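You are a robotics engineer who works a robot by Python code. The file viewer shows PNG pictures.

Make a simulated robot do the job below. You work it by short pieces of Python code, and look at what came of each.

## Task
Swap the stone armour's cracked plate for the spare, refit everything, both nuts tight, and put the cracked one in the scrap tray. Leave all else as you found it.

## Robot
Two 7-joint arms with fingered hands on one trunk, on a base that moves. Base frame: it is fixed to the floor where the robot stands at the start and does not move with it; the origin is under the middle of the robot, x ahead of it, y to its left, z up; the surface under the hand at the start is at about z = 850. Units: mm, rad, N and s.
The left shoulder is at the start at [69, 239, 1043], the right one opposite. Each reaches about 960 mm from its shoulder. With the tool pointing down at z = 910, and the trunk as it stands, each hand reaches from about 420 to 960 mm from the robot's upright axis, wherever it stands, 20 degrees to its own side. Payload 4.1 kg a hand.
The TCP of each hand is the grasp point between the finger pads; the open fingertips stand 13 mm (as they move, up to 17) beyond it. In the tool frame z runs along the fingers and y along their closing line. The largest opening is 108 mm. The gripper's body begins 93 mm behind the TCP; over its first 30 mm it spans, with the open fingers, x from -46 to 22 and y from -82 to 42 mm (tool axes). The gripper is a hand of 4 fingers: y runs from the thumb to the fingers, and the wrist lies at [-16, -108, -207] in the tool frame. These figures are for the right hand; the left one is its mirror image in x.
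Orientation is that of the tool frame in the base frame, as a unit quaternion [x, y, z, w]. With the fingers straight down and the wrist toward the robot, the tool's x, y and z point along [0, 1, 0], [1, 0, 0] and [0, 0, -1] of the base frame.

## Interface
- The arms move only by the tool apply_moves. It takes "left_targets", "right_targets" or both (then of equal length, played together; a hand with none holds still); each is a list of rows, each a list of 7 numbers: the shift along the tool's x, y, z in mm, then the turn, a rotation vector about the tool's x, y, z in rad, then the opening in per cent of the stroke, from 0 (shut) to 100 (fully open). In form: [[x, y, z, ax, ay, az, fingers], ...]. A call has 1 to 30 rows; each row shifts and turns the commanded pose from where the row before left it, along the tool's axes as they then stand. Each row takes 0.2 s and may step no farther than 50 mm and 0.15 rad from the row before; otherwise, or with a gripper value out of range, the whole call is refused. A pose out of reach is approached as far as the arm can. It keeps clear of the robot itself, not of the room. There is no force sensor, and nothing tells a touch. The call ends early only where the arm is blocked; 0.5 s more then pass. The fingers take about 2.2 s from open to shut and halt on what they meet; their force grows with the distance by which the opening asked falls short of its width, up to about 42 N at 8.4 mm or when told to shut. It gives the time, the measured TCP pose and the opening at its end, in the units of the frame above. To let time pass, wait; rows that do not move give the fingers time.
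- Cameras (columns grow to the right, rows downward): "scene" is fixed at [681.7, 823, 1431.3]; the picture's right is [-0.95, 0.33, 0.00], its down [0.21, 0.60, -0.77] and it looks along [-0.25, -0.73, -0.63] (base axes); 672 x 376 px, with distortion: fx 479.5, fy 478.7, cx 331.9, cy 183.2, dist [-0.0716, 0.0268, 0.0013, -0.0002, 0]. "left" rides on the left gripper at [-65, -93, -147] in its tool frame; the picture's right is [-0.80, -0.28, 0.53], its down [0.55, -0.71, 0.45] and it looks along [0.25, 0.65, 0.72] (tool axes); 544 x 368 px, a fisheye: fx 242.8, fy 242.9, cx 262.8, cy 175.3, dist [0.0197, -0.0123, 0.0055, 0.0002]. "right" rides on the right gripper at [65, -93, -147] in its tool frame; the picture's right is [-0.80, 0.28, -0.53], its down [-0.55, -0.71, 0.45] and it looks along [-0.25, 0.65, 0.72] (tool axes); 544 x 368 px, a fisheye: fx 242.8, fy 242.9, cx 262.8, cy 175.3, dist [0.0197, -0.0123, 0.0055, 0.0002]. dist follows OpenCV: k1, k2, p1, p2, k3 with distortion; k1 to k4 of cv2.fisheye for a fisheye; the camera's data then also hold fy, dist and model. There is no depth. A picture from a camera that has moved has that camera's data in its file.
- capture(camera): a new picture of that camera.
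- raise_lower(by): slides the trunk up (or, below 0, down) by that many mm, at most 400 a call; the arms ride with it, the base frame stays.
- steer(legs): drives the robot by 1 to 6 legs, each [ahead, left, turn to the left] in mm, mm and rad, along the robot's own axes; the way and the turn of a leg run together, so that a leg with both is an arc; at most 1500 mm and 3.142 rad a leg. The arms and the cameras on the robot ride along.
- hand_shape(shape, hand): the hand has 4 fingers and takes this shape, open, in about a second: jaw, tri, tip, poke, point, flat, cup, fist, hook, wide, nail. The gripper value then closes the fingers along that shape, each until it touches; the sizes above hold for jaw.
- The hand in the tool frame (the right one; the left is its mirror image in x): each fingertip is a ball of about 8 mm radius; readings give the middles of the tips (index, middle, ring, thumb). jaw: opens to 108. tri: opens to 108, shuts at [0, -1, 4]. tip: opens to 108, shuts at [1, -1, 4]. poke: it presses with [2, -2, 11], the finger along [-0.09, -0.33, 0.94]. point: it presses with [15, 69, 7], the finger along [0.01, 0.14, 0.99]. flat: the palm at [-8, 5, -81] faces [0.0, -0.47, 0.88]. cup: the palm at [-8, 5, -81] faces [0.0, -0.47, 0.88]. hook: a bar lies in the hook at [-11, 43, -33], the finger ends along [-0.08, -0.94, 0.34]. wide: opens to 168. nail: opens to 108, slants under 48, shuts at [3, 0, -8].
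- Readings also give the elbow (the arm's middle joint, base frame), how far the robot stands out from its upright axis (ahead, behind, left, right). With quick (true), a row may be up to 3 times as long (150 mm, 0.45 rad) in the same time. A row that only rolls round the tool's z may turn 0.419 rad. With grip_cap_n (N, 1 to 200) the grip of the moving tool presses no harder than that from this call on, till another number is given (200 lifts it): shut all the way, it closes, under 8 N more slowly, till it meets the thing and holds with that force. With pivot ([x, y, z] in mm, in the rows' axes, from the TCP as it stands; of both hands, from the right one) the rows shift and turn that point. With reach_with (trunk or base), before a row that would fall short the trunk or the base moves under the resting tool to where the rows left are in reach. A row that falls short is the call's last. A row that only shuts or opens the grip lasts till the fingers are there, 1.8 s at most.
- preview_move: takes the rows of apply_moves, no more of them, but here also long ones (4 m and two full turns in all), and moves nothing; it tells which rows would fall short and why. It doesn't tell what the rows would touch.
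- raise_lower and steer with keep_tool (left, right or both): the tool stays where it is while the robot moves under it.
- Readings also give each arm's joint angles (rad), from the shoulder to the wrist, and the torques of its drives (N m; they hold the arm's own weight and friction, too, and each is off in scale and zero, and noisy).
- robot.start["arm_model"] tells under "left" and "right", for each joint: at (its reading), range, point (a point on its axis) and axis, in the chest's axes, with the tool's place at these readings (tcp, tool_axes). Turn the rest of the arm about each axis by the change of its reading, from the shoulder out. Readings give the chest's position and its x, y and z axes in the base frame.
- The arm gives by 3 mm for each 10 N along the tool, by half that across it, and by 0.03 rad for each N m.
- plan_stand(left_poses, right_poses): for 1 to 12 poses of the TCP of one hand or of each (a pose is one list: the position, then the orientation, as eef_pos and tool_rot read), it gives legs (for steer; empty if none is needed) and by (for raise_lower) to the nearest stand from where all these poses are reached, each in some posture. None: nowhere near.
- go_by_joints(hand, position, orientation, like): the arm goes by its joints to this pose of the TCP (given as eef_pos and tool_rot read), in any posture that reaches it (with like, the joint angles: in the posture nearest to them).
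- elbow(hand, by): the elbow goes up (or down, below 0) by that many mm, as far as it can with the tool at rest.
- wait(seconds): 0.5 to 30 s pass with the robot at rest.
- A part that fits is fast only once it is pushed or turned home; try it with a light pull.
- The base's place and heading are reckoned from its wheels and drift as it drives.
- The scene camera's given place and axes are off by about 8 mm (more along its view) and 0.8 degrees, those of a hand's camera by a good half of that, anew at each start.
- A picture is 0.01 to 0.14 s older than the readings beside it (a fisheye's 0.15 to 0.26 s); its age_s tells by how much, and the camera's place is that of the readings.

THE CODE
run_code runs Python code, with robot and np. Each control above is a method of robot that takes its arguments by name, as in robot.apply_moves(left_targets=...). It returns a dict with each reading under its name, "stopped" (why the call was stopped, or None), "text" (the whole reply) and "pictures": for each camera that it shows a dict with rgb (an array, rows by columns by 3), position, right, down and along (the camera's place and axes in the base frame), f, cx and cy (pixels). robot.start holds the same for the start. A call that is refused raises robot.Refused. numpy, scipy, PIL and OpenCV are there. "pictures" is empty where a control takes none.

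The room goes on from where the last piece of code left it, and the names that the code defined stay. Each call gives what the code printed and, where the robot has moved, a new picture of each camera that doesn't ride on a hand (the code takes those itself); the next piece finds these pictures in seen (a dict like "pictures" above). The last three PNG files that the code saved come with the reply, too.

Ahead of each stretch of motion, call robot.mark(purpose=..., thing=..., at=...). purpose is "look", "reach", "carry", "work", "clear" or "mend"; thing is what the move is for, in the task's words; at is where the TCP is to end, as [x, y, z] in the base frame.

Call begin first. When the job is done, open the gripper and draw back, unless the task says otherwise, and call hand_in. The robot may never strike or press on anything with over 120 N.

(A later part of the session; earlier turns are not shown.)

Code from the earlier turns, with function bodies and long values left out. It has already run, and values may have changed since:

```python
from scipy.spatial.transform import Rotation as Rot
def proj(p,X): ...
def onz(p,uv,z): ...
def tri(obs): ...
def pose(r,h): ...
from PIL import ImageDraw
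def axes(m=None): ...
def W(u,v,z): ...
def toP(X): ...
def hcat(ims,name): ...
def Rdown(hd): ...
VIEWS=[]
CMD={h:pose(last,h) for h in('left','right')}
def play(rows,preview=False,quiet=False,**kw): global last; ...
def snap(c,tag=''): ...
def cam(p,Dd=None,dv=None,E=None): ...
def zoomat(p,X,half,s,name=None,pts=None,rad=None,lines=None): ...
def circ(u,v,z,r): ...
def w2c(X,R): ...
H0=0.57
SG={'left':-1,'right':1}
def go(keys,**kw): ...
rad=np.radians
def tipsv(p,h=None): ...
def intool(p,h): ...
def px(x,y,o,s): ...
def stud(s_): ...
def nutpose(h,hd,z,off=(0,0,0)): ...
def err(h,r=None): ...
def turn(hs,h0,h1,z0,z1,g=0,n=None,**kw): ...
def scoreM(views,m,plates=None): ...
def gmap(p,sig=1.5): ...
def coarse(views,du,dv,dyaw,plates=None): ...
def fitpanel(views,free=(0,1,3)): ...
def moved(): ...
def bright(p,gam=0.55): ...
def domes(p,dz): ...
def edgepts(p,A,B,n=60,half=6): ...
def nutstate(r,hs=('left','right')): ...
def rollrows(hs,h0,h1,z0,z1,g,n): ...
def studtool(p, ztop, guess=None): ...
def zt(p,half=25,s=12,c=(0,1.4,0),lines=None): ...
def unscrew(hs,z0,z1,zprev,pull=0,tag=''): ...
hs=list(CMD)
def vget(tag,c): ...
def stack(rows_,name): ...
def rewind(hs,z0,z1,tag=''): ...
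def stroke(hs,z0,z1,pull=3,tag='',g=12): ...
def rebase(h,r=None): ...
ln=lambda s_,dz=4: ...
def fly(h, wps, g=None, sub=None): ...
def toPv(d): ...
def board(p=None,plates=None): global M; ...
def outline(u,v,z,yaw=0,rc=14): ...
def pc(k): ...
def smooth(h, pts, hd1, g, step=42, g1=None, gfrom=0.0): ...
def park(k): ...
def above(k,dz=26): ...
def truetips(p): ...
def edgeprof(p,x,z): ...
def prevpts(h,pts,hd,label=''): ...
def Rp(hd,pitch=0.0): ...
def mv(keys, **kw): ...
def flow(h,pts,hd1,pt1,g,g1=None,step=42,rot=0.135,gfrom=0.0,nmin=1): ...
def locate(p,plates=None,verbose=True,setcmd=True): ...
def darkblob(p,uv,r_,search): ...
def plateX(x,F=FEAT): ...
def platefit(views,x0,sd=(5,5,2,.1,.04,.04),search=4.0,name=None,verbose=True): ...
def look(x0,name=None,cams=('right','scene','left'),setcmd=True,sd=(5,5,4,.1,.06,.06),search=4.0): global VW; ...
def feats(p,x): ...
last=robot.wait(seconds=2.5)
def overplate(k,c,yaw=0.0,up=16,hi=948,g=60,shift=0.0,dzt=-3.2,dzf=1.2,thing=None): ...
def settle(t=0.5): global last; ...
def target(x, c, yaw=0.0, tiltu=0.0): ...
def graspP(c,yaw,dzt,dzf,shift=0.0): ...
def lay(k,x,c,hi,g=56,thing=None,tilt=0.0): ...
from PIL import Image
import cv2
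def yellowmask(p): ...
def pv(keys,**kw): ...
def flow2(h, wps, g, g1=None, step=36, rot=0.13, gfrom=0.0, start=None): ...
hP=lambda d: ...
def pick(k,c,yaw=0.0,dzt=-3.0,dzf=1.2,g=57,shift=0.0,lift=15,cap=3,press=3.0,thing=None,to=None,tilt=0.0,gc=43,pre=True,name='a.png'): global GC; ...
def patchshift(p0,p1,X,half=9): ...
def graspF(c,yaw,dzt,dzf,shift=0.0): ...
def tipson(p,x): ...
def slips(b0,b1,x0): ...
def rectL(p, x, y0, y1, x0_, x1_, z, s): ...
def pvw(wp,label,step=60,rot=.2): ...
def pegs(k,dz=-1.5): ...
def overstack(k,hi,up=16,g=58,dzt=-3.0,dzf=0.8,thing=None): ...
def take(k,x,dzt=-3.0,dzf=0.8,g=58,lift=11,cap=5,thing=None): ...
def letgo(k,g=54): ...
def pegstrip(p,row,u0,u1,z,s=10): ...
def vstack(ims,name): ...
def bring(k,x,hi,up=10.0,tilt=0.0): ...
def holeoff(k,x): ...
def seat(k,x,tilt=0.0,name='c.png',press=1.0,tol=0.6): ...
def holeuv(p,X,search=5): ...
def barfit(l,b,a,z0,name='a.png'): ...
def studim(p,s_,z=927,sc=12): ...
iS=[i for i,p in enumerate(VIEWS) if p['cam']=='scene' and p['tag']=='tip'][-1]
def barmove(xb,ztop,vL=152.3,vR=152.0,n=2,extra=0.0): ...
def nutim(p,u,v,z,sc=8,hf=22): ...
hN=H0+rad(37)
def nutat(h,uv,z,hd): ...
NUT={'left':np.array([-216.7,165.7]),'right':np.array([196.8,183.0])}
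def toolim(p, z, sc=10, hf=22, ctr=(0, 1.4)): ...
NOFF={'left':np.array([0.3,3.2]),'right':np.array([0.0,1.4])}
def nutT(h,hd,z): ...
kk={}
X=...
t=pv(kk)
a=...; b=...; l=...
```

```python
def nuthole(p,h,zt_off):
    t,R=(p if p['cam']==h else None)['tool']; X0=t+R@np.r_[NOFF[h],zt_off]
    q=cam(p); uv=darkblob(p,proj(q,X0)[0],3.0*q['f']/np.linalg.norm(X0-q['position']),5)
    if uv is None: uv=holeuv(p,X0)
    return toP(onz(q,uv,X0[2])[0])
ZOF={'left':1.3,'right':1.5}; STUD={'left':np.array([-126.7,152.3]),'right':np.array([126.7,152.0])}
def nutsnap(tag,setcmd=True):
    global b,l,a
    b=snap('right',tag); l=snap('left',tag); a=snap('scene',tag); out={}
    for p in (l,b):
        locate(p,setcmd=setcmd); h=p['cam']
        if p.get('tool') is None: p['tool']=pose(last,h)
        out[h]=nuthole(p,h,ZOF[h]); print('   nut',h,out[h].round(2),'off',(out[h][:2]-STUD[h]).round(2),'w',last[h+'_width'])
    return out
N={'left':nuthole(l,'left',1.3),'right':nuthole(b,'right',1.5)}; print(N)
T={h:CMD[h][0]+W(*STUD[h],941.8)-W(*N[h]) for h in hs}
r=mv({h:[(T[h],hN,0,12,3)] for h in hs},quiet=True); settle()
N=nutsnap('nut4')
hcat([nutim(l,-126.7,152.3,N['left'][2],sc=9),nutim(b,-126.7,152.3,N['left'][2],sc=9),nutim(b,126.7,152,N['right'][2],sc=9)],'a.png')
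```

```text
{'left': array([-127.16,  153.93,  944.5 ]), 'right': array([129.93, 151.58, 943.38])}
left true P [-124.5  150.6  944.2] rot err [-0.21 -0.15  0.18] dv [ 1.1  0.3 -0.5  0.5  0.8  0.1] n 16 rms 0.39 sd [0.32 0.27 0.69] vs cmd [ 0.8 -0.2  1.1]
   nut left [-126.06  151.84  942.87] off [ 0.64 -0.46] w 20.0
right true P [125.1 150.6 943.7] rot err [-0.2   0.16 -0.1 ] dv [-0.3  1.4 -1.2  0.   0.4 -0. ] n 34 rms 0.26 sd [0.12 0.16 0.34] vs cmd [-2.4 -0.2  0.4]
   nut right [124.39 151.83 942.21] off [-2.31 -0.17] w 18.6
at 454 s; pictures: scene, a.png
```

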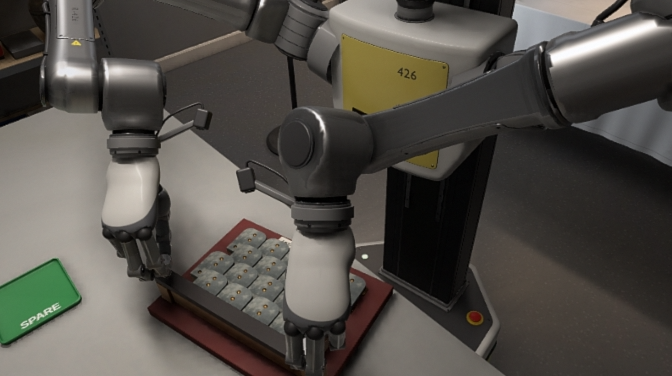

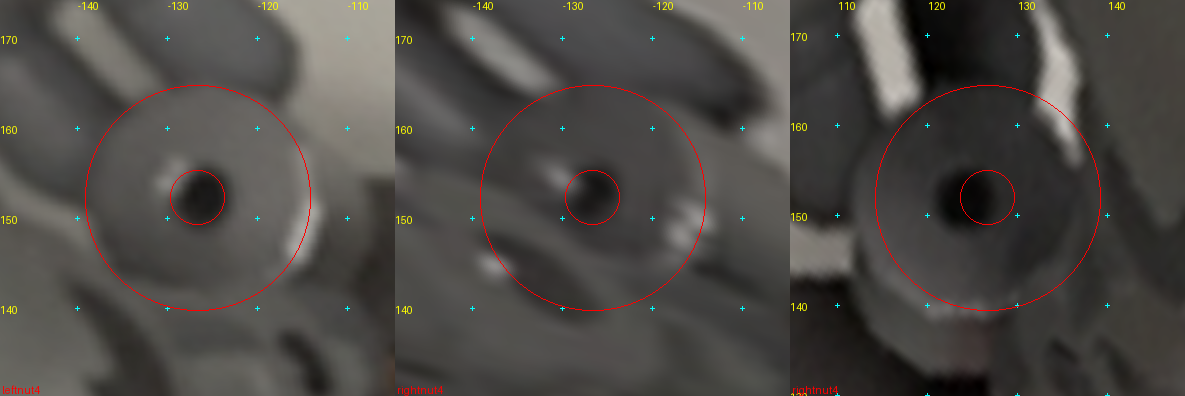

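```python
T={'left':CMD['left'][0]+0.7*(W(*STUD['left'],N['left'][2])-W(*N['left']))-[0,0,1.5],'right':CMD['right'][0]+0.8*(W(*STUD['right'],N['right'][2])-W(*N['right']))-[0,0,1.0]}
r=mv({h:[(T[h],hN,0,12,2)] for h in hs},quiet=True); settle()
N=nutsnap('nut5')
hcat([nutim(l,-126.7,152.3,N['left'][2],sc=9),nutim(b,-126.7,152.3,N['left'][2],sc=9),nutim(b,126.7,152,N['right'][2],sc=9)],'a.png')
```

```text
left true P [-125.5  150.9  941.9] rot err [ 0.05  0.08 -0.35] dv [ 0.3 -0.4 -0.1  0.3  0.6  0. ] n 16 rms 0.42 sd [0.3  0.25 0.67] vs cmd [-0.6 -0.  -0.7]
   nut left [-126.75  152.24  940.65] off [-0.05 -0.06] w 20.9
right true P [126.6 149.6 942.3] rot err [ 0.02 -0.27  0.39] dv [ 0.8  0.9 -1.  -0.1  0.3 -0. ] n 34 rms 0.26 sd [0.12 0.17 0.35] vs cmd [-0.3 -1.1 -0.4]
   nut right [125.77 151.08 940.76] off [-0.93 -0.92] w 18.2
at 456 s; pictures: scene, a.png
```

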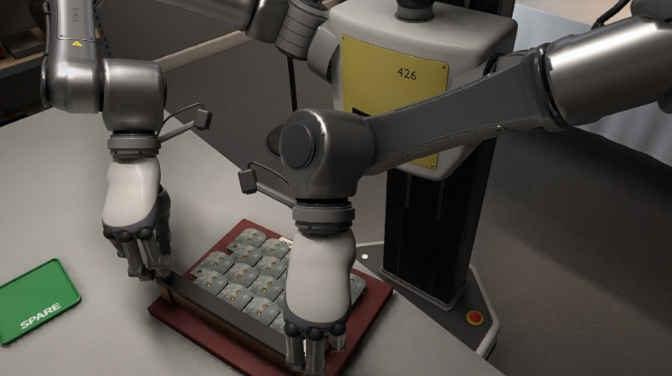

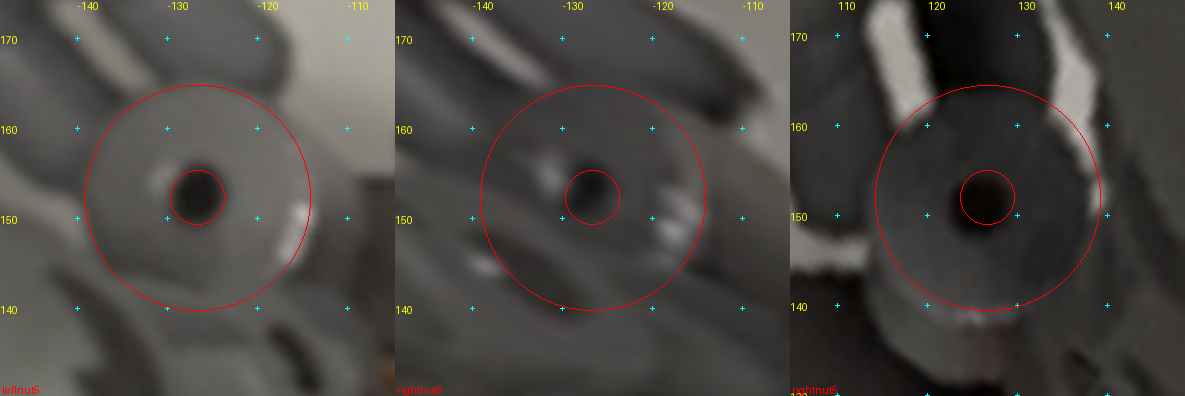

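```python
l5,b5=l,b
T={h:CMD[h][0]+0.85*(W(*STUD[h],N[h][2])-W(*N[h])) for h in hs}
r=mv({h:[(T[h]-[0,0,1.2],hN,0,12,1),(T[h]-[0,0,N[h][2]-934.5],hN,0,12,3)] for h in hs}); settle()
N=nutsnap('nut6')
hcat([toolim(l5,1.3,ctr=NOFF['left']),toolim(l,1.3,ctr=NOFF['left']),toolim(b5,1.5),toolim(b,1.5)],'a.png')
hcat([zoomat(bright(b,.6),W(-126.7,152,928),30,10),zoomat(bright(l,.6),W(-126.7,152,928),50,6),zoomat(bright(b,.6),W(126.7,152,928),50,6)],'b.png')
board(a)
```

```text
t=456.9 left: P[-125.4  149.7  939.8] hd 30.5 err [-0.9 -0.9  4. ] [-0.14 -0.79  0.06] w 21.8 elbow [ 302.  596. 1298.] q [2.176, 1.072, -2.037, 2.375, 1.323, -1.353, 2.335] stop None
    tips [[-9.0, 16.8, 4.3], [8.5, 16.0, 3.5]] [0.4, -17.9, 2.3] tau [15.22, 1.46, 5.58, -1.2, -0.13, 0.05, -0.03]
t=456.9 right: P[125.2 150.5 937.7] hd 30.4 err [-1.3  1.8  1.7] [ 0.26 -0.51 -0.05] w 17.8 elbow [ 786. -103. 1242.] q [1.946, 1.056, -1.775, 1.829, -1.499, 0.712, -2.566] stop None
    tips [[10.6, 17.2, 5.1], [-9.4, 15.4, 4.1]] [0.0, -18.1, 3.7] tau [22.54, 2.73, 7.92, -0.2, 0.78, -0.43, 0.1]
left true P [-125.   150.9  939.9] rot err [0.28 0.11 0.21] dv [1.2 0.6 0.1 0.4 0.6 0.1] n 16 rms 0.40 sd [0.29 0.24 0.66] vs cmd [ 0.4 -0.1  4.2]
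   nut left [-127.28  152.89  938.66] off [-0.58  0.59] w 21.8
right true P [126.5 151.1 936.5] rot err [ 0.28  0.07 -0.12] dv [ 1.1 -0.8 -1.1 -0.   0.3 -0.1] n 34 rms 0.27 sd [0.11 0.15 0.33] vs cmd [-0.9  0.7  0.4]
   nut right [124.02 152.86 934.96] off [-2.68  0.86] w 16.3
board shift [-0.37  0.05] 0.03 20
at 457 s; pictures: scene, a.png, b.png
```

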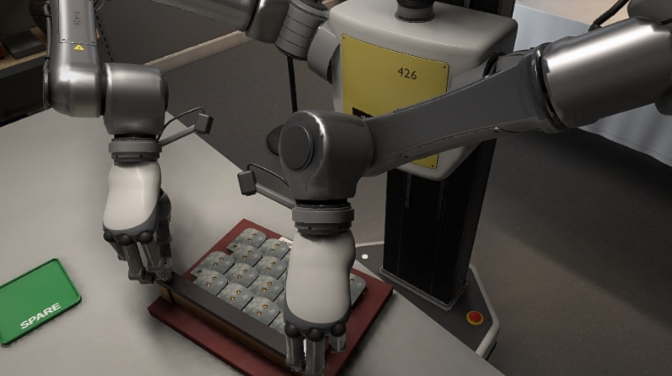

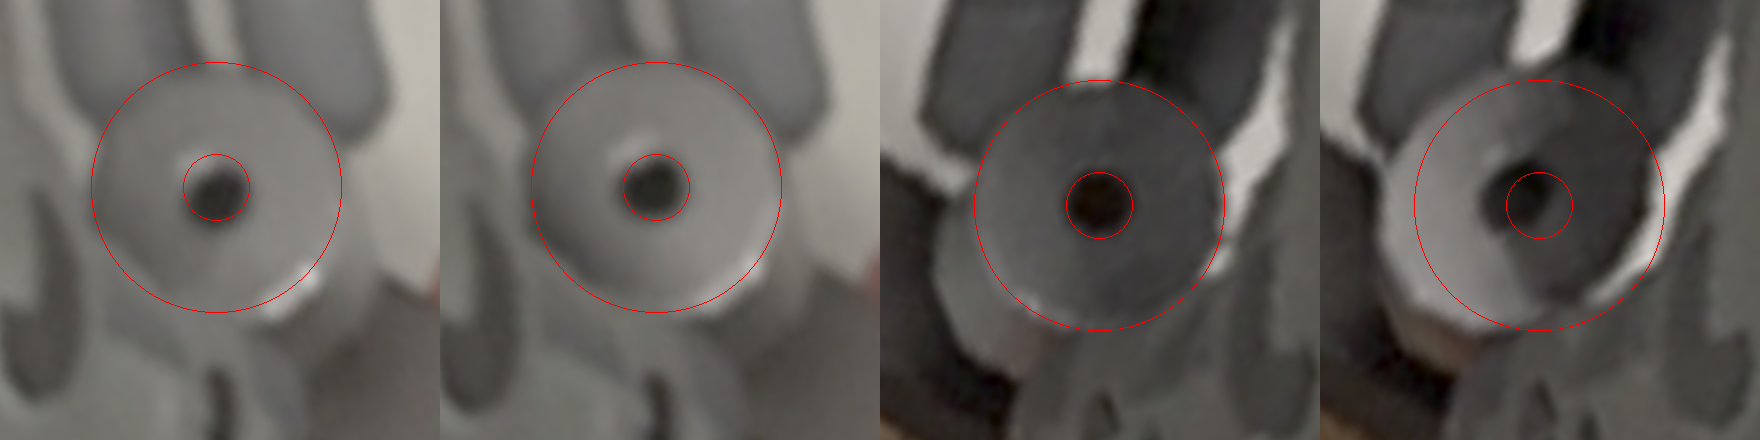

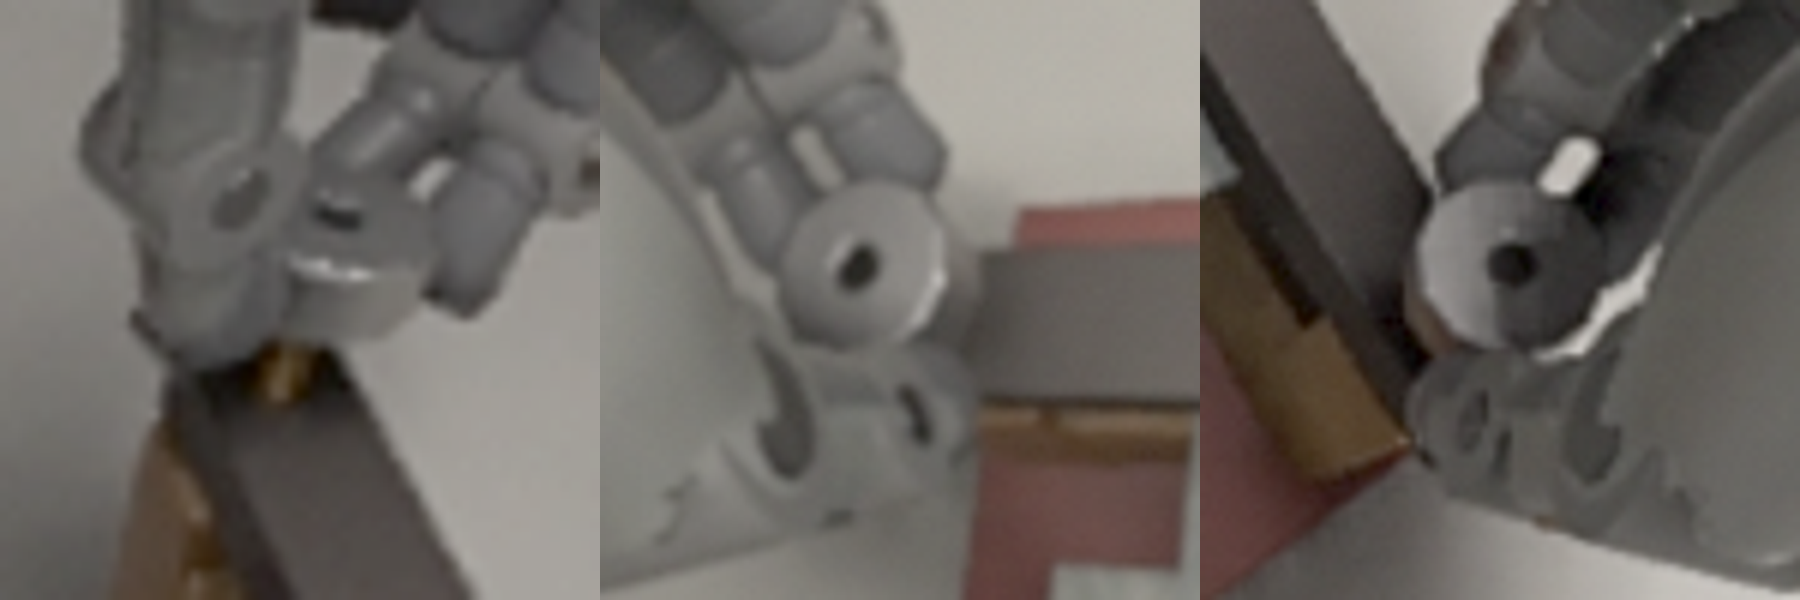

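```python
l6,b6,a6=l,b,a
X0=W(197.6,181.8,862)
obs=[]
for i,p in enumerate(VIEWS):
    if i<150: continue
    if p['cam']=='right' and p.get('tool') is not None and p['tag'] in('look','nut1') or (p['cam']=='scene' and p['tag'] in('tip',)):
        q=cam(p); uv=proj(q,X0)[0]
        f=darkblob(p,uv,3.2*q['f']/np.linalg.norm(X0-q['position']),5) if (10<uv[0]<530 and 10<uv[1]<355) else None
        if f is not None: obs.append((q,f,i,p['cam'],p['tag']))
pn=[p for p in VIEWS if p['tag']=='nut1' and p['cam']=='right'][0]
print([(o[2],o[4],toP(onz(o[0],o[1],862)[0])[:2].round(1).tolist(),toP(o[0]['position']).round().tolist()) for o in obs])
Xn,res=tri([(o[0],o[1]) for o in obs]); print(toP(Xn))
hcat([zoomat(bright(pn,.5),X0,30,10,lines=[circ(*toP(Xn),12.5),circ(*toP(Xn),3.2),circ(*toP(Xn)[:2],849.5,12.5)]),zoomat(bright(VIEWS[355],.8),X0,20,15,lines=[circ(*toP(Xn),12.5),circ(*toP(Xn),3.2),circ(*toP(Xn)[:2],849.5,12.5)]),zoomat(bright(VIEWS[iS],.8),X0,15,20,lines=[circ(*toP(Xn),12.5),circ(*toP(Xn),3.2),circ(*toP(Xn)[:2],849.5,12.5)])],'a.png')
```

```text
[(162, 'look', [196.3, 182.7], [139.0, 184.0, 1076.0]), (165, 'look', [196.5, 182.3], [138.0, 219.0, 1083.0]), (168, 'look', [196.6, 182.1], [137.0, 224.0, 1081.0]), (171, 'look', [196.5, 181.9], [134.0, 249.0, 1062.0]), (174, 'look', [196.6, 181.8], [137.0, 241.0, 1068.0]), (177, 'look', [196.6, 182.2], [138.0, 240.0, 1069.0]), (180, 'look', [196.6, 181.8], [139.0, 239.0, 1061.0]), (194, 'look', [197.8, 181.9], [48.0, 236.0, 1070.0]), (198, 'look', [197.4, 182.3], [44.0, 220.0, 1083.0]), (213, 'look', [197.2, 182.5], [134.0, 241.0, 1073.0]), (257, 'tip', [197.0, 182.4], [-321.0, 385.0, 1439.0]), (259, 'tip', [197.0, 182.4], [-321.0, 385.0, 1439.0]), (261, 'tip', [197.0, 182.4], [-321.0, 385.0, 1439.0]), (263, 'tip', [197.0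, 182.4], [-321.0, 385.0, 1439.0]), (292, 'look', [196.5, 181.6], [130.0, 245.0, 1090.0]), (295, 'look', [197.1, 182.6], [134.0, 245.0, 1083.0]), (349, 'look', [196.5, 181.5], [135.0, 238.0, 1080.0]), (352, 'look', [196.0, 181.4], [135.0, 241.0, 1072.0]), (355, 'look', [197.0, 181.3], [93.0, 243.0, 1062.0]), (358, 'look', [196.3, 180.7], [91.0, 240.0, 1061.0]), (361, 'look', [197.0, 181.3], [93.0, 223.0, 1070.0]), (385, 'nut1', [196.8, 184.9], [187.0, 64.0, 1041.0])]
[196.02 182.46 863.78]
at 457 s; pictures: a.png
```

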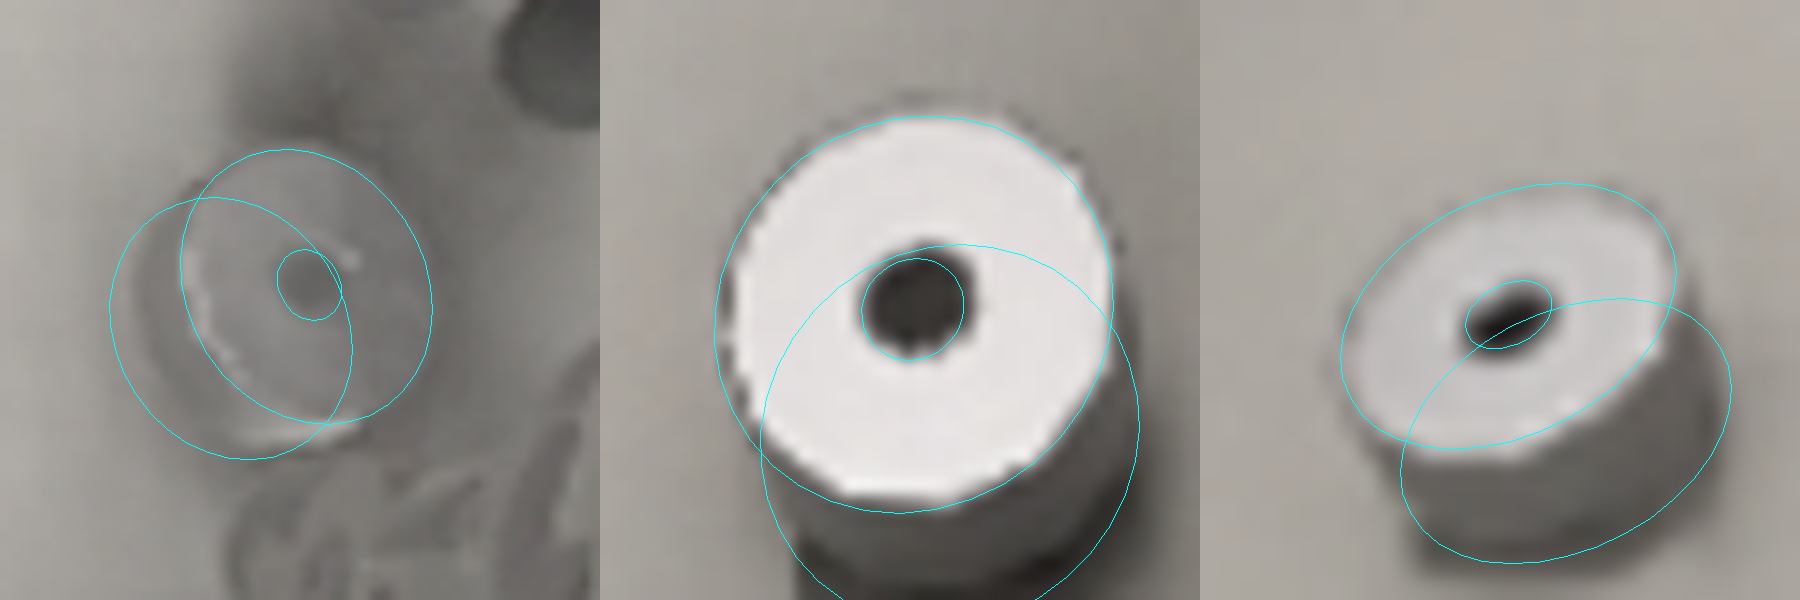

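```python
def nutlines(c,tu=0,tv=0,H=12.3):
    U,V=axes(); Bm=np.c_[U,V,[0,0,1]]; R=Bm@Rot.from_rotvec(np.radians([tu,tv,0])).as_matrix(); an=np.linspace(0,2*np.pi,49)
    ring=lambda r_,z: W(*c)+np.c_[r_*np.cos(an),r_*np.sin(an),np.full(49,z)]@R.T
    return [ring(12.5,0),ring(3.4,0),ring(12.5,-H)]
def studlines(h):
    return [circ(*STUD[h],929,1.8),circ(*STUD[h],915.3,2.6)]
def hole2(ps,X0):
    ob=[(cam(p),holeuv(p,X0,4)) for p in ps]; X,res=tri(ob); return toP(X),res
cL5,r5=hole2((l5,b5),W(-126.7,152,941)); cL6,r6=hole2((l6,b6),W(-126.7,152,939)); print(cL5,r5,cL6,r6)
ims=[]
for p,c_ in ((l5,cL5),(b5,cL5),(l6,cL6),(b6,cL6)):
    hf=int(24*p['f']/np.linalg.norm(W(*c_)-cam(p)['position'])); ims.append(zoomat(bright(p,.6),W(*(c_-[0,0,8])),hf,230//hf,lines=nutlines(c_)+studlines('left')))
hcat(ims,'a.png')
cR5=toP(onz(cam(b5),holeuv(b5,W(126,151,941)),941.3)[0]); cR6=toP(onz(cam(b6),holeuv(b6,W(124,153,935)),938)[0]); print(cR5,cR6)
hcat([zoomat(bright(b5,.6),W(*(cR5-[0,0,5])),32,9,lines=nutlines(cR5)+studlines('right')),zoomat(bright(b6,.6),W(*(cR6-[0,0,5])),32,9,lines=nutlines(cR6)+studlines('right')),zoomat(bright(a6,.5),W(*(cR6-[0,0,5])),18,16,lines=nutlines(cR6)+studlines('right'))],'b.png')
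```

```text
[-126.03  152.21  941.55] [[0.1, -0.1], [-0.1, -0.0]] [-125.38  152.37  941.11] [[0.2, -0.2], [-0.2, -0.0]]
[125.72 150.67 941.3 ] [123.49 150.31 938.  ]
at 457 s; pictures: a.png, b.png
```

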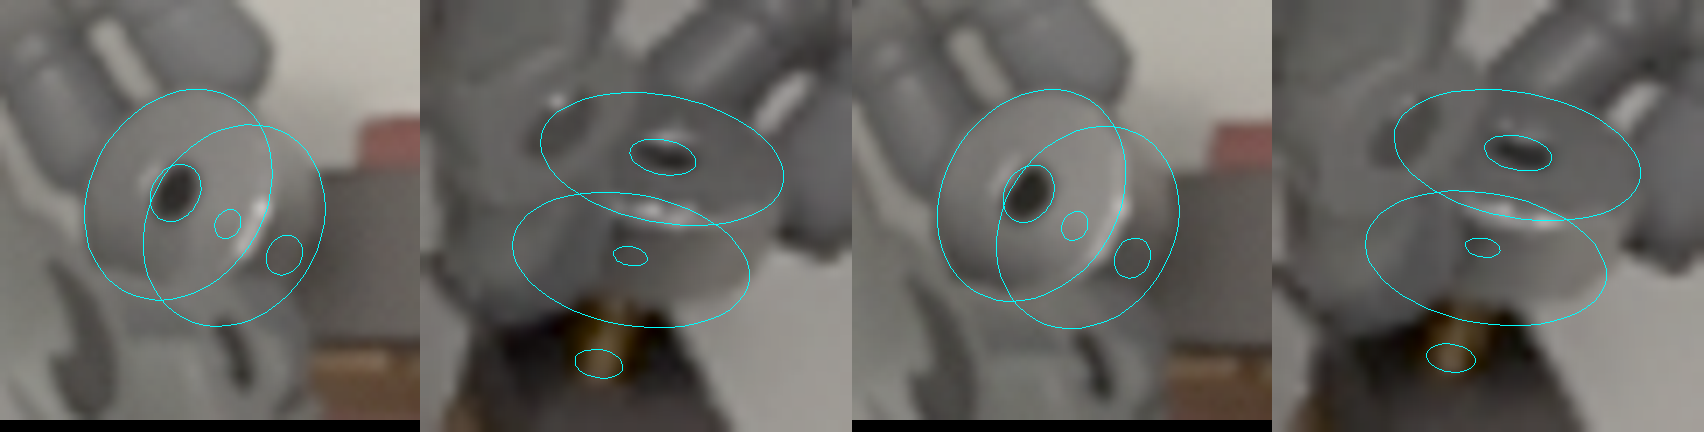

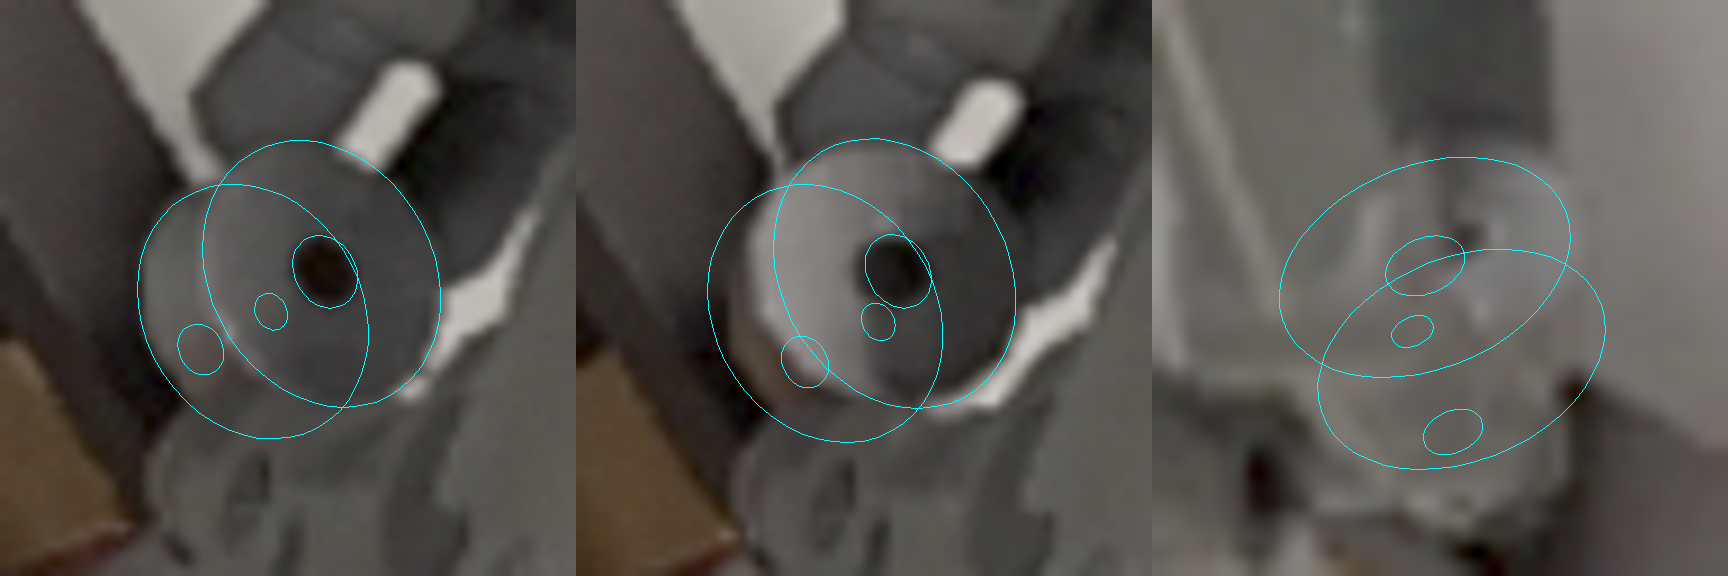

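```python
print([(i,VIEWS[i]['cam'],VIEWS[i]['tag'],VIEWS[i]['rd']['time']) for i in range(84,121)])
ims=[]
for i in (110,111,112,113,115,116):
    p=VIEWS[i]; ims.append(toolim(p,1.5,sc=7))
hcat(ims,'a.png')
def big_(i,X,hf,s_): return zoomat(bright(VIEWS[i],.6),X,hf,s_)
hcat([big_(108,W(-126.7,152,928),30,8),big_(111,W(-126.7,152,928),30,8),big_(113,W(-126.7,152,928),30,8),zoomat(bright(b6,.6),W(-126.7,152,928),30,8)],'b.png')
```

```text
[(84, 'right', 'r7', 130.9), (85, 'scene', 'r7', 130.9), (86, 'left', 's7a', 132.2), (87, 'right', 's7a', 132.2), (88, 'left', 's7b', 137.5), (89, 'right', 's7b', 137.5), (90, 'left', 'r8', 142.8), (91, 'right', 'r8', 142.8), (92, 'scene', 'r8', 142.8), (93, 'left', 's8a', 145.1), (94, 'right', 's8a', 145.1), (95, 'left', 's8b', 149.8), (96, 'right', 's8b', 149.8), (97, 'left', 'r9', 154.6), (98, 'right', 'r9', 154.6), (99, 'scene', 'r9', 154.6), (100, 'left', 's9a', 155.8), (101, 'right', 's9a', 155.8), (102, 'left', 's9b', 161.2), (103, 'right', 's9b', 161.2), (104, 'left', 'm2', 161.2), (105, 'right', 'm2', 161.2), (106, 'scene', 'm2', 161.2), (107, 'left', 're2', 165.8), (108, 'right', 're2', 165.8), (109, 'scene', 're2', 165.8), (110, 'left', 'f0', 167.8), (111, 'right', 'f0', 167.8), (112, 'left', 'f1', 170.5), (113, 'right', 'f1', 170.5), (114, 'scene', 'f1', 170.5), (115, 'left', 'park0', 173.3), (116, 'right', 'park0', 173.3), (117, 'scene', 'park0', 173.3), (118, 'left', 'nutdown', 176.1), (119, 'right', 'nutdown', 176.1), (120, 'left', 'bar0', 178.4)]
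at 457 s; pictures: a.png, b.png
```

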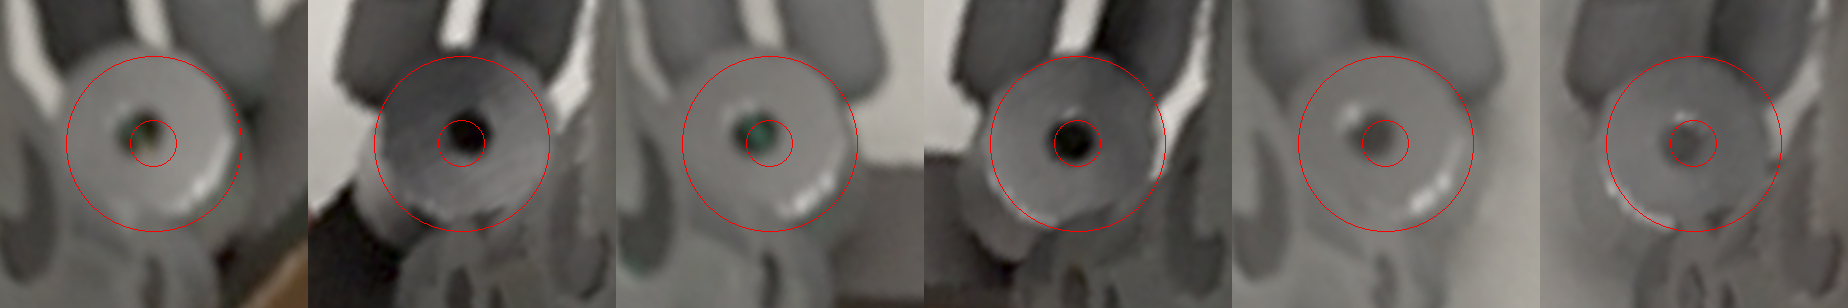

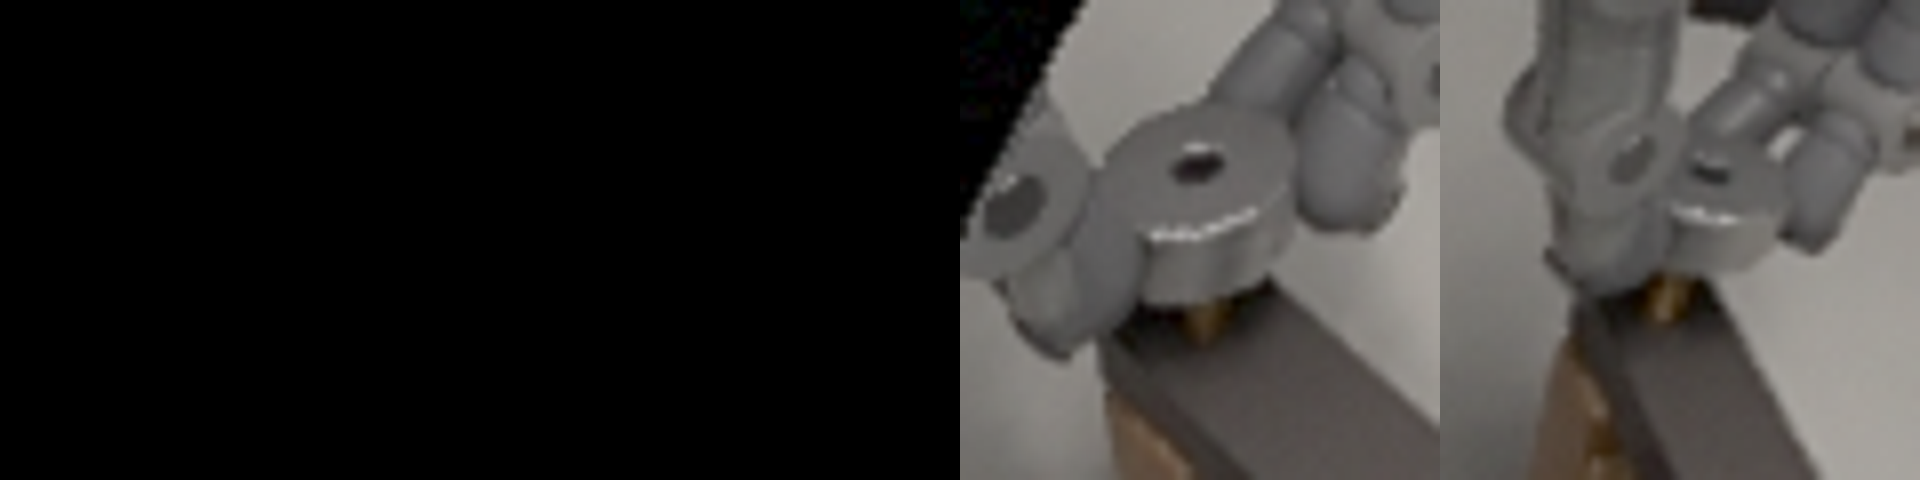

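```python
def gradimg(p):
    g=bright(p,.6)['rgb'].astype(np.float32); g=cv2.resize(g,None,fx=4,fy=4,interpolation=cv2.INTER_CUBIC); g=cv2.GaussianBlur(g,(0,0),2.0)
    return cv2.Sobel(g,cv2.CV_32F,1,0),cv2.Sobel(g,cv2.CV_32F,0,1)
def ringscore(G,q,ring,mask=None):
    uv=proj(q,ring); tn=np.gradient(uv,axis=0); nn=np.c_[tn[:,1],-tn[:,0]]; nn/=np.linalg.norm(nn,axis=1)[:,None]
    xy=((uv+.5)*4-.5).astype(np.float32)
    gx=cv2.remap(G[0],xy[None,:,0],xy[None,:,1],cv2.INTER_LINEAR)[0]; gy=cv2.remap(G[1],xy[None,:,0],xy[None,:,1],cv2.INTER_LINEAR)[0]
    s=np.sqrt(np.linalg.norm(gx*nn[:,:1]+gy*nn[:,1:],axis=1))
    return (s if mask is None else s*mask).mean()
def nuttilt(p,uvh,zs,H=11.3,R_=12.3):
    G=gradimg(p); q=cam(p); best=[]
    for z in zs:
        c_=toP(onz(q,uvh,z)[0])
        for tu in np.arange(-30,31,2.):
            for tv in np.arange(-30,31,2.):
                U,V=axes(); Bm=np.c_[U,V,[0,0,1]]; R=Bm@Rot.from_rotvec(np.radians([tu,tv,0])).as_matrix(); an=np.linspace(0,2*np.pi,61)
                rad_=np.c_[np.cos(an),np.sin(an),0*an]@R.T; C=W(*c_); top=C+R_*rad_; bot=top-H*R[:,2]
                vis=((q['position']-bot)*rad_).sum(1)>0
                best.append((ringscore(G,q,top)+ringscore(G,q,bot,vis),tu,tv,z,c_))
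    best.sort(key=lambda t:-t[0]); return best
ims=[]
for p,X0,z in ((b5,W(126,151,941),941.3),(b6,W(124,153,935),938.5),(l5,W(*cL5),cL5[2]),(l6,W(*cL6),cL6[2])):
    bs=nuttilt(p,holeuv(p,X0),[z]); print(p['cam'],p['tag'],[(round(s,2),tu,tv) for s,tu,tv,z,c_ in bs[:5]],bs[0][4].round(1))
    ims.append(zoomat(bright(p,.6),W(*(bs[0][4]-[0,0,5])),30,8,lines=nutlines(bs[0][4],bs[0][1],bs[0][2],11.3)+studlines(p['cam'])))
hcat(ims,'a.png')
```

```text
right nut5 [(np.float64(9.99), np.float64(4.0), np.float64(2.0)), (np.float64(9.94), np.float64(2.0), np.float64(0.0)), (np.float64(9.93), np.float64(2.0), np.float64(2.0)), (np.float64(9.92), np.float64(4.0), np.float64(0.0)), (np.float64(9.89), np.float64(-4.0), np.float64(2.0))] [125.7 150.7 941.3]
right nut6 [(np.float64(11.7), np.float64(12.0), np.float64(-10.0)), (np.float64(11.61), np.float64(20.0), np.float64(-14.0)), (np.float64(11.6), np.float64(10.0), np.float64(-8.0)), (np.float64(11.58), np.float64(14.0), np.float64(-12.0)), (np.float64(11.56), np.float64(12.0), np.float64(-14.0))] [123.5 149.9 938.5]
left nut5 [(np.float64(7.47), np.float64(2.0), np.float64(4.0)), (np.float64(7.46), np.float64(0.0), np.float64(4.0)), (np.float64(7.44), np.float64(6.0), np.float64(6.0)), (np.float64(7.44), np.float64(4.0), np.float64(4.0)), (np.float64(7.41), np.float64(2.0), np.float64(6.0))] [-126.1  152.1  941.5]
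left nut6 [(np.float64(8.41), np.float64(-2.0), np.float64(6.0)), (np.float64(8.35), np.float64(-4.0), np.float64(6.0)), (np.float64(8.34), np.float64(-2.0), np.float64(4.0)), (np.float64(8.32), np.float64(0.0), np.float64(6.0)), (np.float64(8.31), np.float64(-4.0), np.float64(8.0))] [-125.5  152.2  941.1]
at 457 s; pictures: a.png
```

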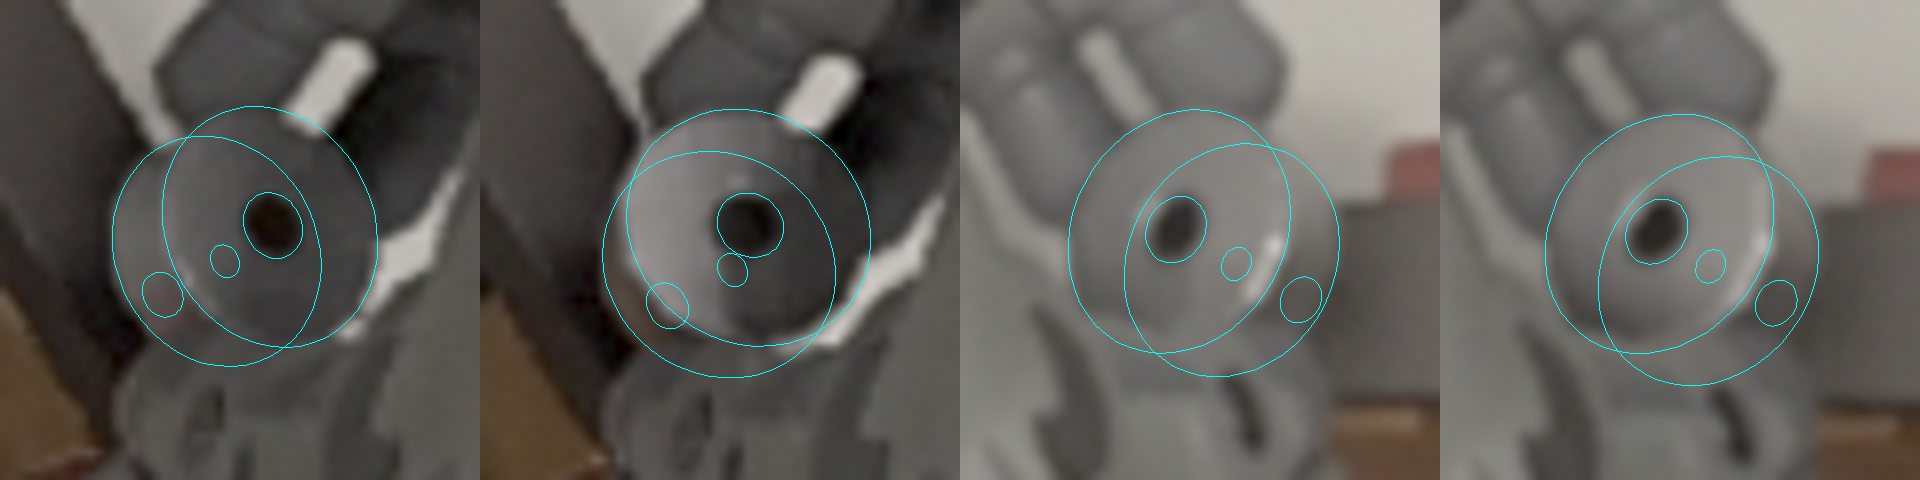

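```python
def nutscore(views,c_,tu,tv,H,R_,Rt=None):
    U,V=axes(); Bm=np.c_[U,V,[0,0,1]]; R=Bm@Rot.from_rotvec(np.radians([tu,tv,0])).as_matrix(); an=np.linspace(0,2*np.pi,61)
    rad_=np.c_[np.cos(an),np.sin(an),0*an]@R.T; C=W(*c_); top=C+(Rt or R_)*rad_; bot=C+R_*rad_-H*R[:,2]; s=0
    for G,q in views:
        vis=((q['position']-bot)*rad_).sum(1)>0; s+=ringscore(G,q,top)+ringscore(G,q,bot,vis)
    return s
# size from the level nut on the table
vt=[(gradimg(VIEWS[i]),cam(VIEWS[i])) for i in (355,361,iS,385)]
res=sorted([(nutscore(vt,(196.6,182.2,z),0,0,H,R_),z,H,R_) for z in (861.5,862,862.5,863) for H in np.arange(9,14,.5) for R_ in (11.75,12,12.25,12.5,12.75)],reverse=True); print(np.round(res[:5],2))
for (p1,p2,c_) in ((l5,b5,cL5),(l6,b6,cL6)):
    for nm,vv in (('both',[(gradimg(p),cam(p)) for p in (p1,p2)]),('right',[(gradimg(p2),cam(p2))])):
        rr=sorted([(nutscore(vv,c_,tu,tv,res[0][2],res[0][3]),tu,tv) for tu in range(-14,15,2) for tv in range(-14,15,2)],reverse=True); print(nm,np.round(rr[:4],2).tolist())
hcat([zoomat(bright(b6,.7),W(*(cL6-[0,0,8])),20,20),zoomat(bright(b6,.7),W(*(cL6-[0,0,8])),20,20,lines=nutlines(cL6,0,0,res[0][2])+studlines('left'))],'a.png')
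```

```text
[[ 46.9  862.5   10.    12.  ]
 [ 46.81 862.5    9.5   12.  ]
 [ 46.73 862.5   10.5   12.  ]
 [ 46.6  862.5    9.    12.  ]
 [ 46.45 862.     9.5   12.  ]]
both [[14.92, 2.0, 6.0], [14.91, 2.0, 4.0], [14.76, 0.0, 4.0], [14.76, 0.0, 6.0]]
right [[7.81, 2.0, 6.0], [7.81, 6.0, 2.0], [7.78, 2.0, 4.0], [7.76, 6.0, 4.0]]
both [[16.04, 2.0, 6.0], [15.99, 2.0, 8.0], [15.97, -2.0, 8.0], [15.96, 0.0, 6.0]]
right [[8.02, 2.0, 6.0], [7.97, 2.0, 8.0], [7.92, 0.0, 8.0], [7.92, 0.0, 6.0]]
at 457 s; pictures: a.png
```

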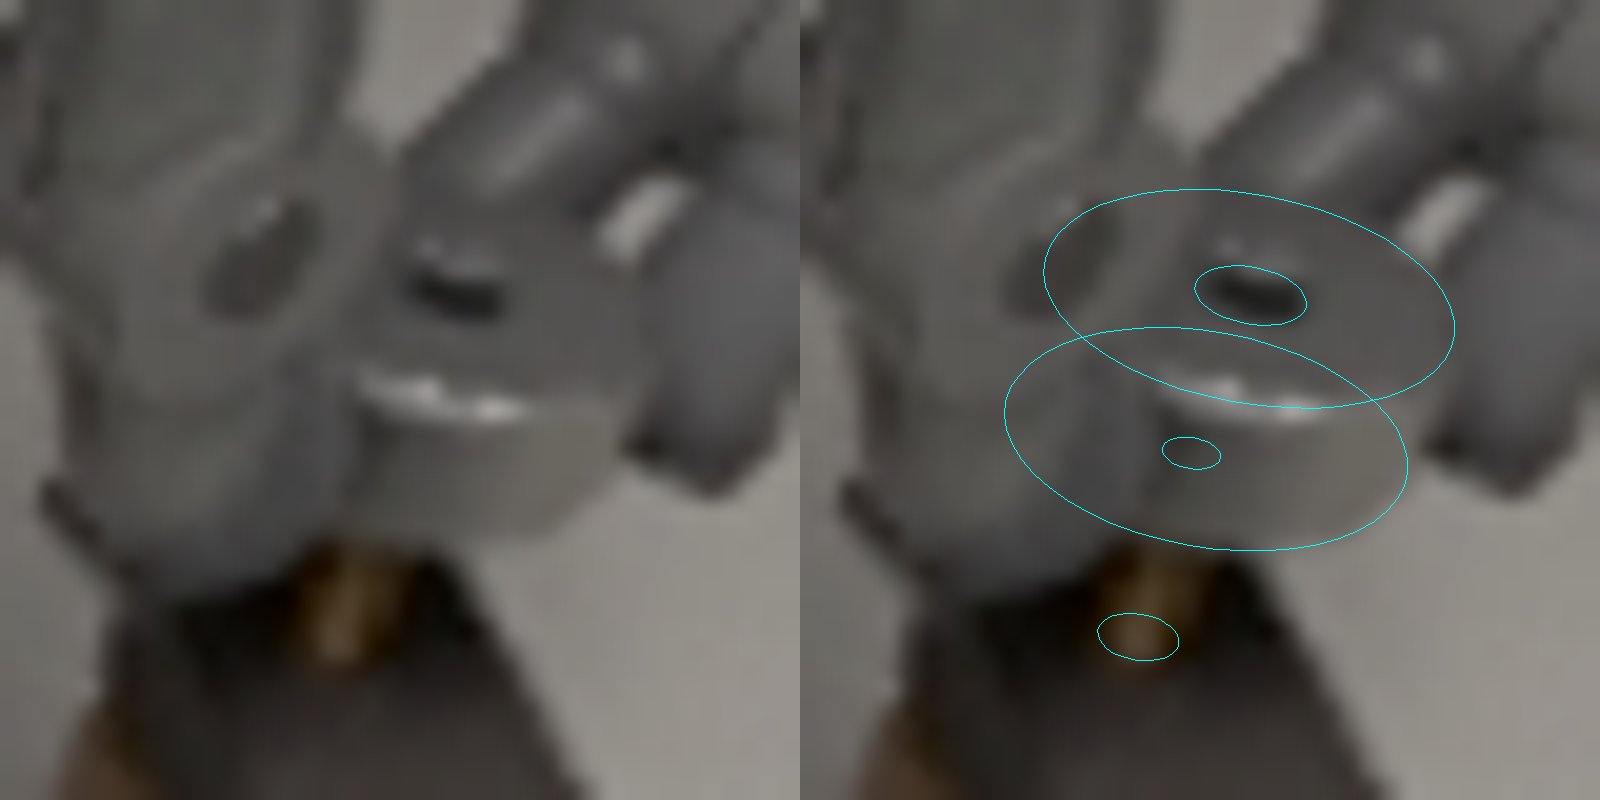

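```python
robot.mark(purpose='mend',thing='nuts',at=W(99,151,928.5).tolist())
tl=CMD['left'][0]; U,V=axes()
TL=tl+[0,0,3.6]-1.0*U
tr=CMD['right'][0]
XR=W(99.5,151.2,928.6)
kr=[(tr+[0,0,6],hN,0,12,1),(W(118,151.2,946),hN,0,12,1),(W(104,151.2,944),hN,0,12,1),(XR+[0,0,6],hN,0,12,1),(XR,hN,0,12,2)]
r=mv({'left':[(TL,hN,0,12,2),(TL,hN,0,12,4)],'right':kr})
r=play({'left':[[0,0,0,0,0,0,24]],'right':[[0,0,0,0,0,0,26]]}); settle()
b=snap('right','nut7'); l=snap('left','nut7'); a=snap('scene','nut7')
for p in (l,b): locate(p,setcmd=True)
hcat([zoomat(bright(b,.6),W(-126.7,152,928),30,10),zoomat(bright(l,.6),W(-126.7,152,933),43,7),zoomat(bright(b,.6),W(99,152,925),43,7)],'b.png')
```

```text
t=459.1 left: P[-126.8  149.9  941.1] hd 30.0 err [-1.2 -0.  -2.4] [-0.55 -0.48 -0.5 ] w 20.2 elbow [ 297.  600. 1298.] q [2.175, 1.08, -2.035, 2.375, 1.326, -1.344, 2.318] stop None
    tips [[-10.4, 16.4, 4.0], [8.1, 17.1, 3.9]] [0.4, -17.9, 2.3] tau [18.47, 2.46, 7.71, -3.11, -1.26, -0.47, 0.08]
t=459.1 right: P[100.4 149.6 929.9] hd 30.4 err [-0.6 -1.7  1.3] [ 0.19 -0.27 -0.05] w 18.6 elbow [ 782.  -73. 1243.] q [1.953, 0.99, -1.768, 1.822, -1.539, 0.717, -2.482] stop None
    tips [[9.3, 15.9, 5.1], [-9.4, 15.4, 4.1]] [-1.2, -18.7, 3.4] tau [24.41, 3.28, 9.12, -1.06, 0.79, -0.67, 0.09]
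t=460.6 left: P[-126.7  150.   941.2] hd 30.0 err [-1.1 -0.  -2.3] [-0.55 -0.48 -0.5 ] w 25.9 elbow [ 297.  600. 1298.] q [2.175, 1.08, -2.035, 2.375, 1.326, -1.344, 2.318] stop None
    tips [[-9.6, 20.3, 4.7], [9.0, 21.5, 4.5]] [1.3, -20.8, 3.2] tau [18.14, 2.25, 7.3, -2.85, -1.24, -0.46, 0.05]
t=460.6 right: P[100.2 150.1 928.9] hd 30.4 err [-0.4 -1.2  0.3] [ 0.19 -0.27 -0.05] w 30.4 elbow [ 784.  -72. 1245.] q [1.953, 0.988, -1.768, 1.822, -1.543, 0.717, -2.478] stop None
    tips [[10.3, 21.7, 4.1], [-9.7, 22.7, 2.9]] [-1.0, -21.9, 2.9] tau [24.53, 3.41, 9.0, -0.85, 0.82, -0.55, 0.05]
left true P [-126.3  151.   939.9] rot err [-0.17 -0.12 -0.27] dv [ 1.1  0.3 -1.3  0.4  0.5  0.2] n 16 rms 0.41 sd [0.28 0.24 0.68] vs cmd [-0.2  0.1 -3.6]
right true P [ 99.5 150.6 928.5] rot err [ 0.04  0.05 -0.12] dv [-0.   0.9 -0.4 -0.1  0.3 -0.1] n 34 rms 0.29 sd [0.09 0.13 0.29] vs cmd [-0.  -0.6 -0.1]
at 461 s; pictures: scene, b.png
```

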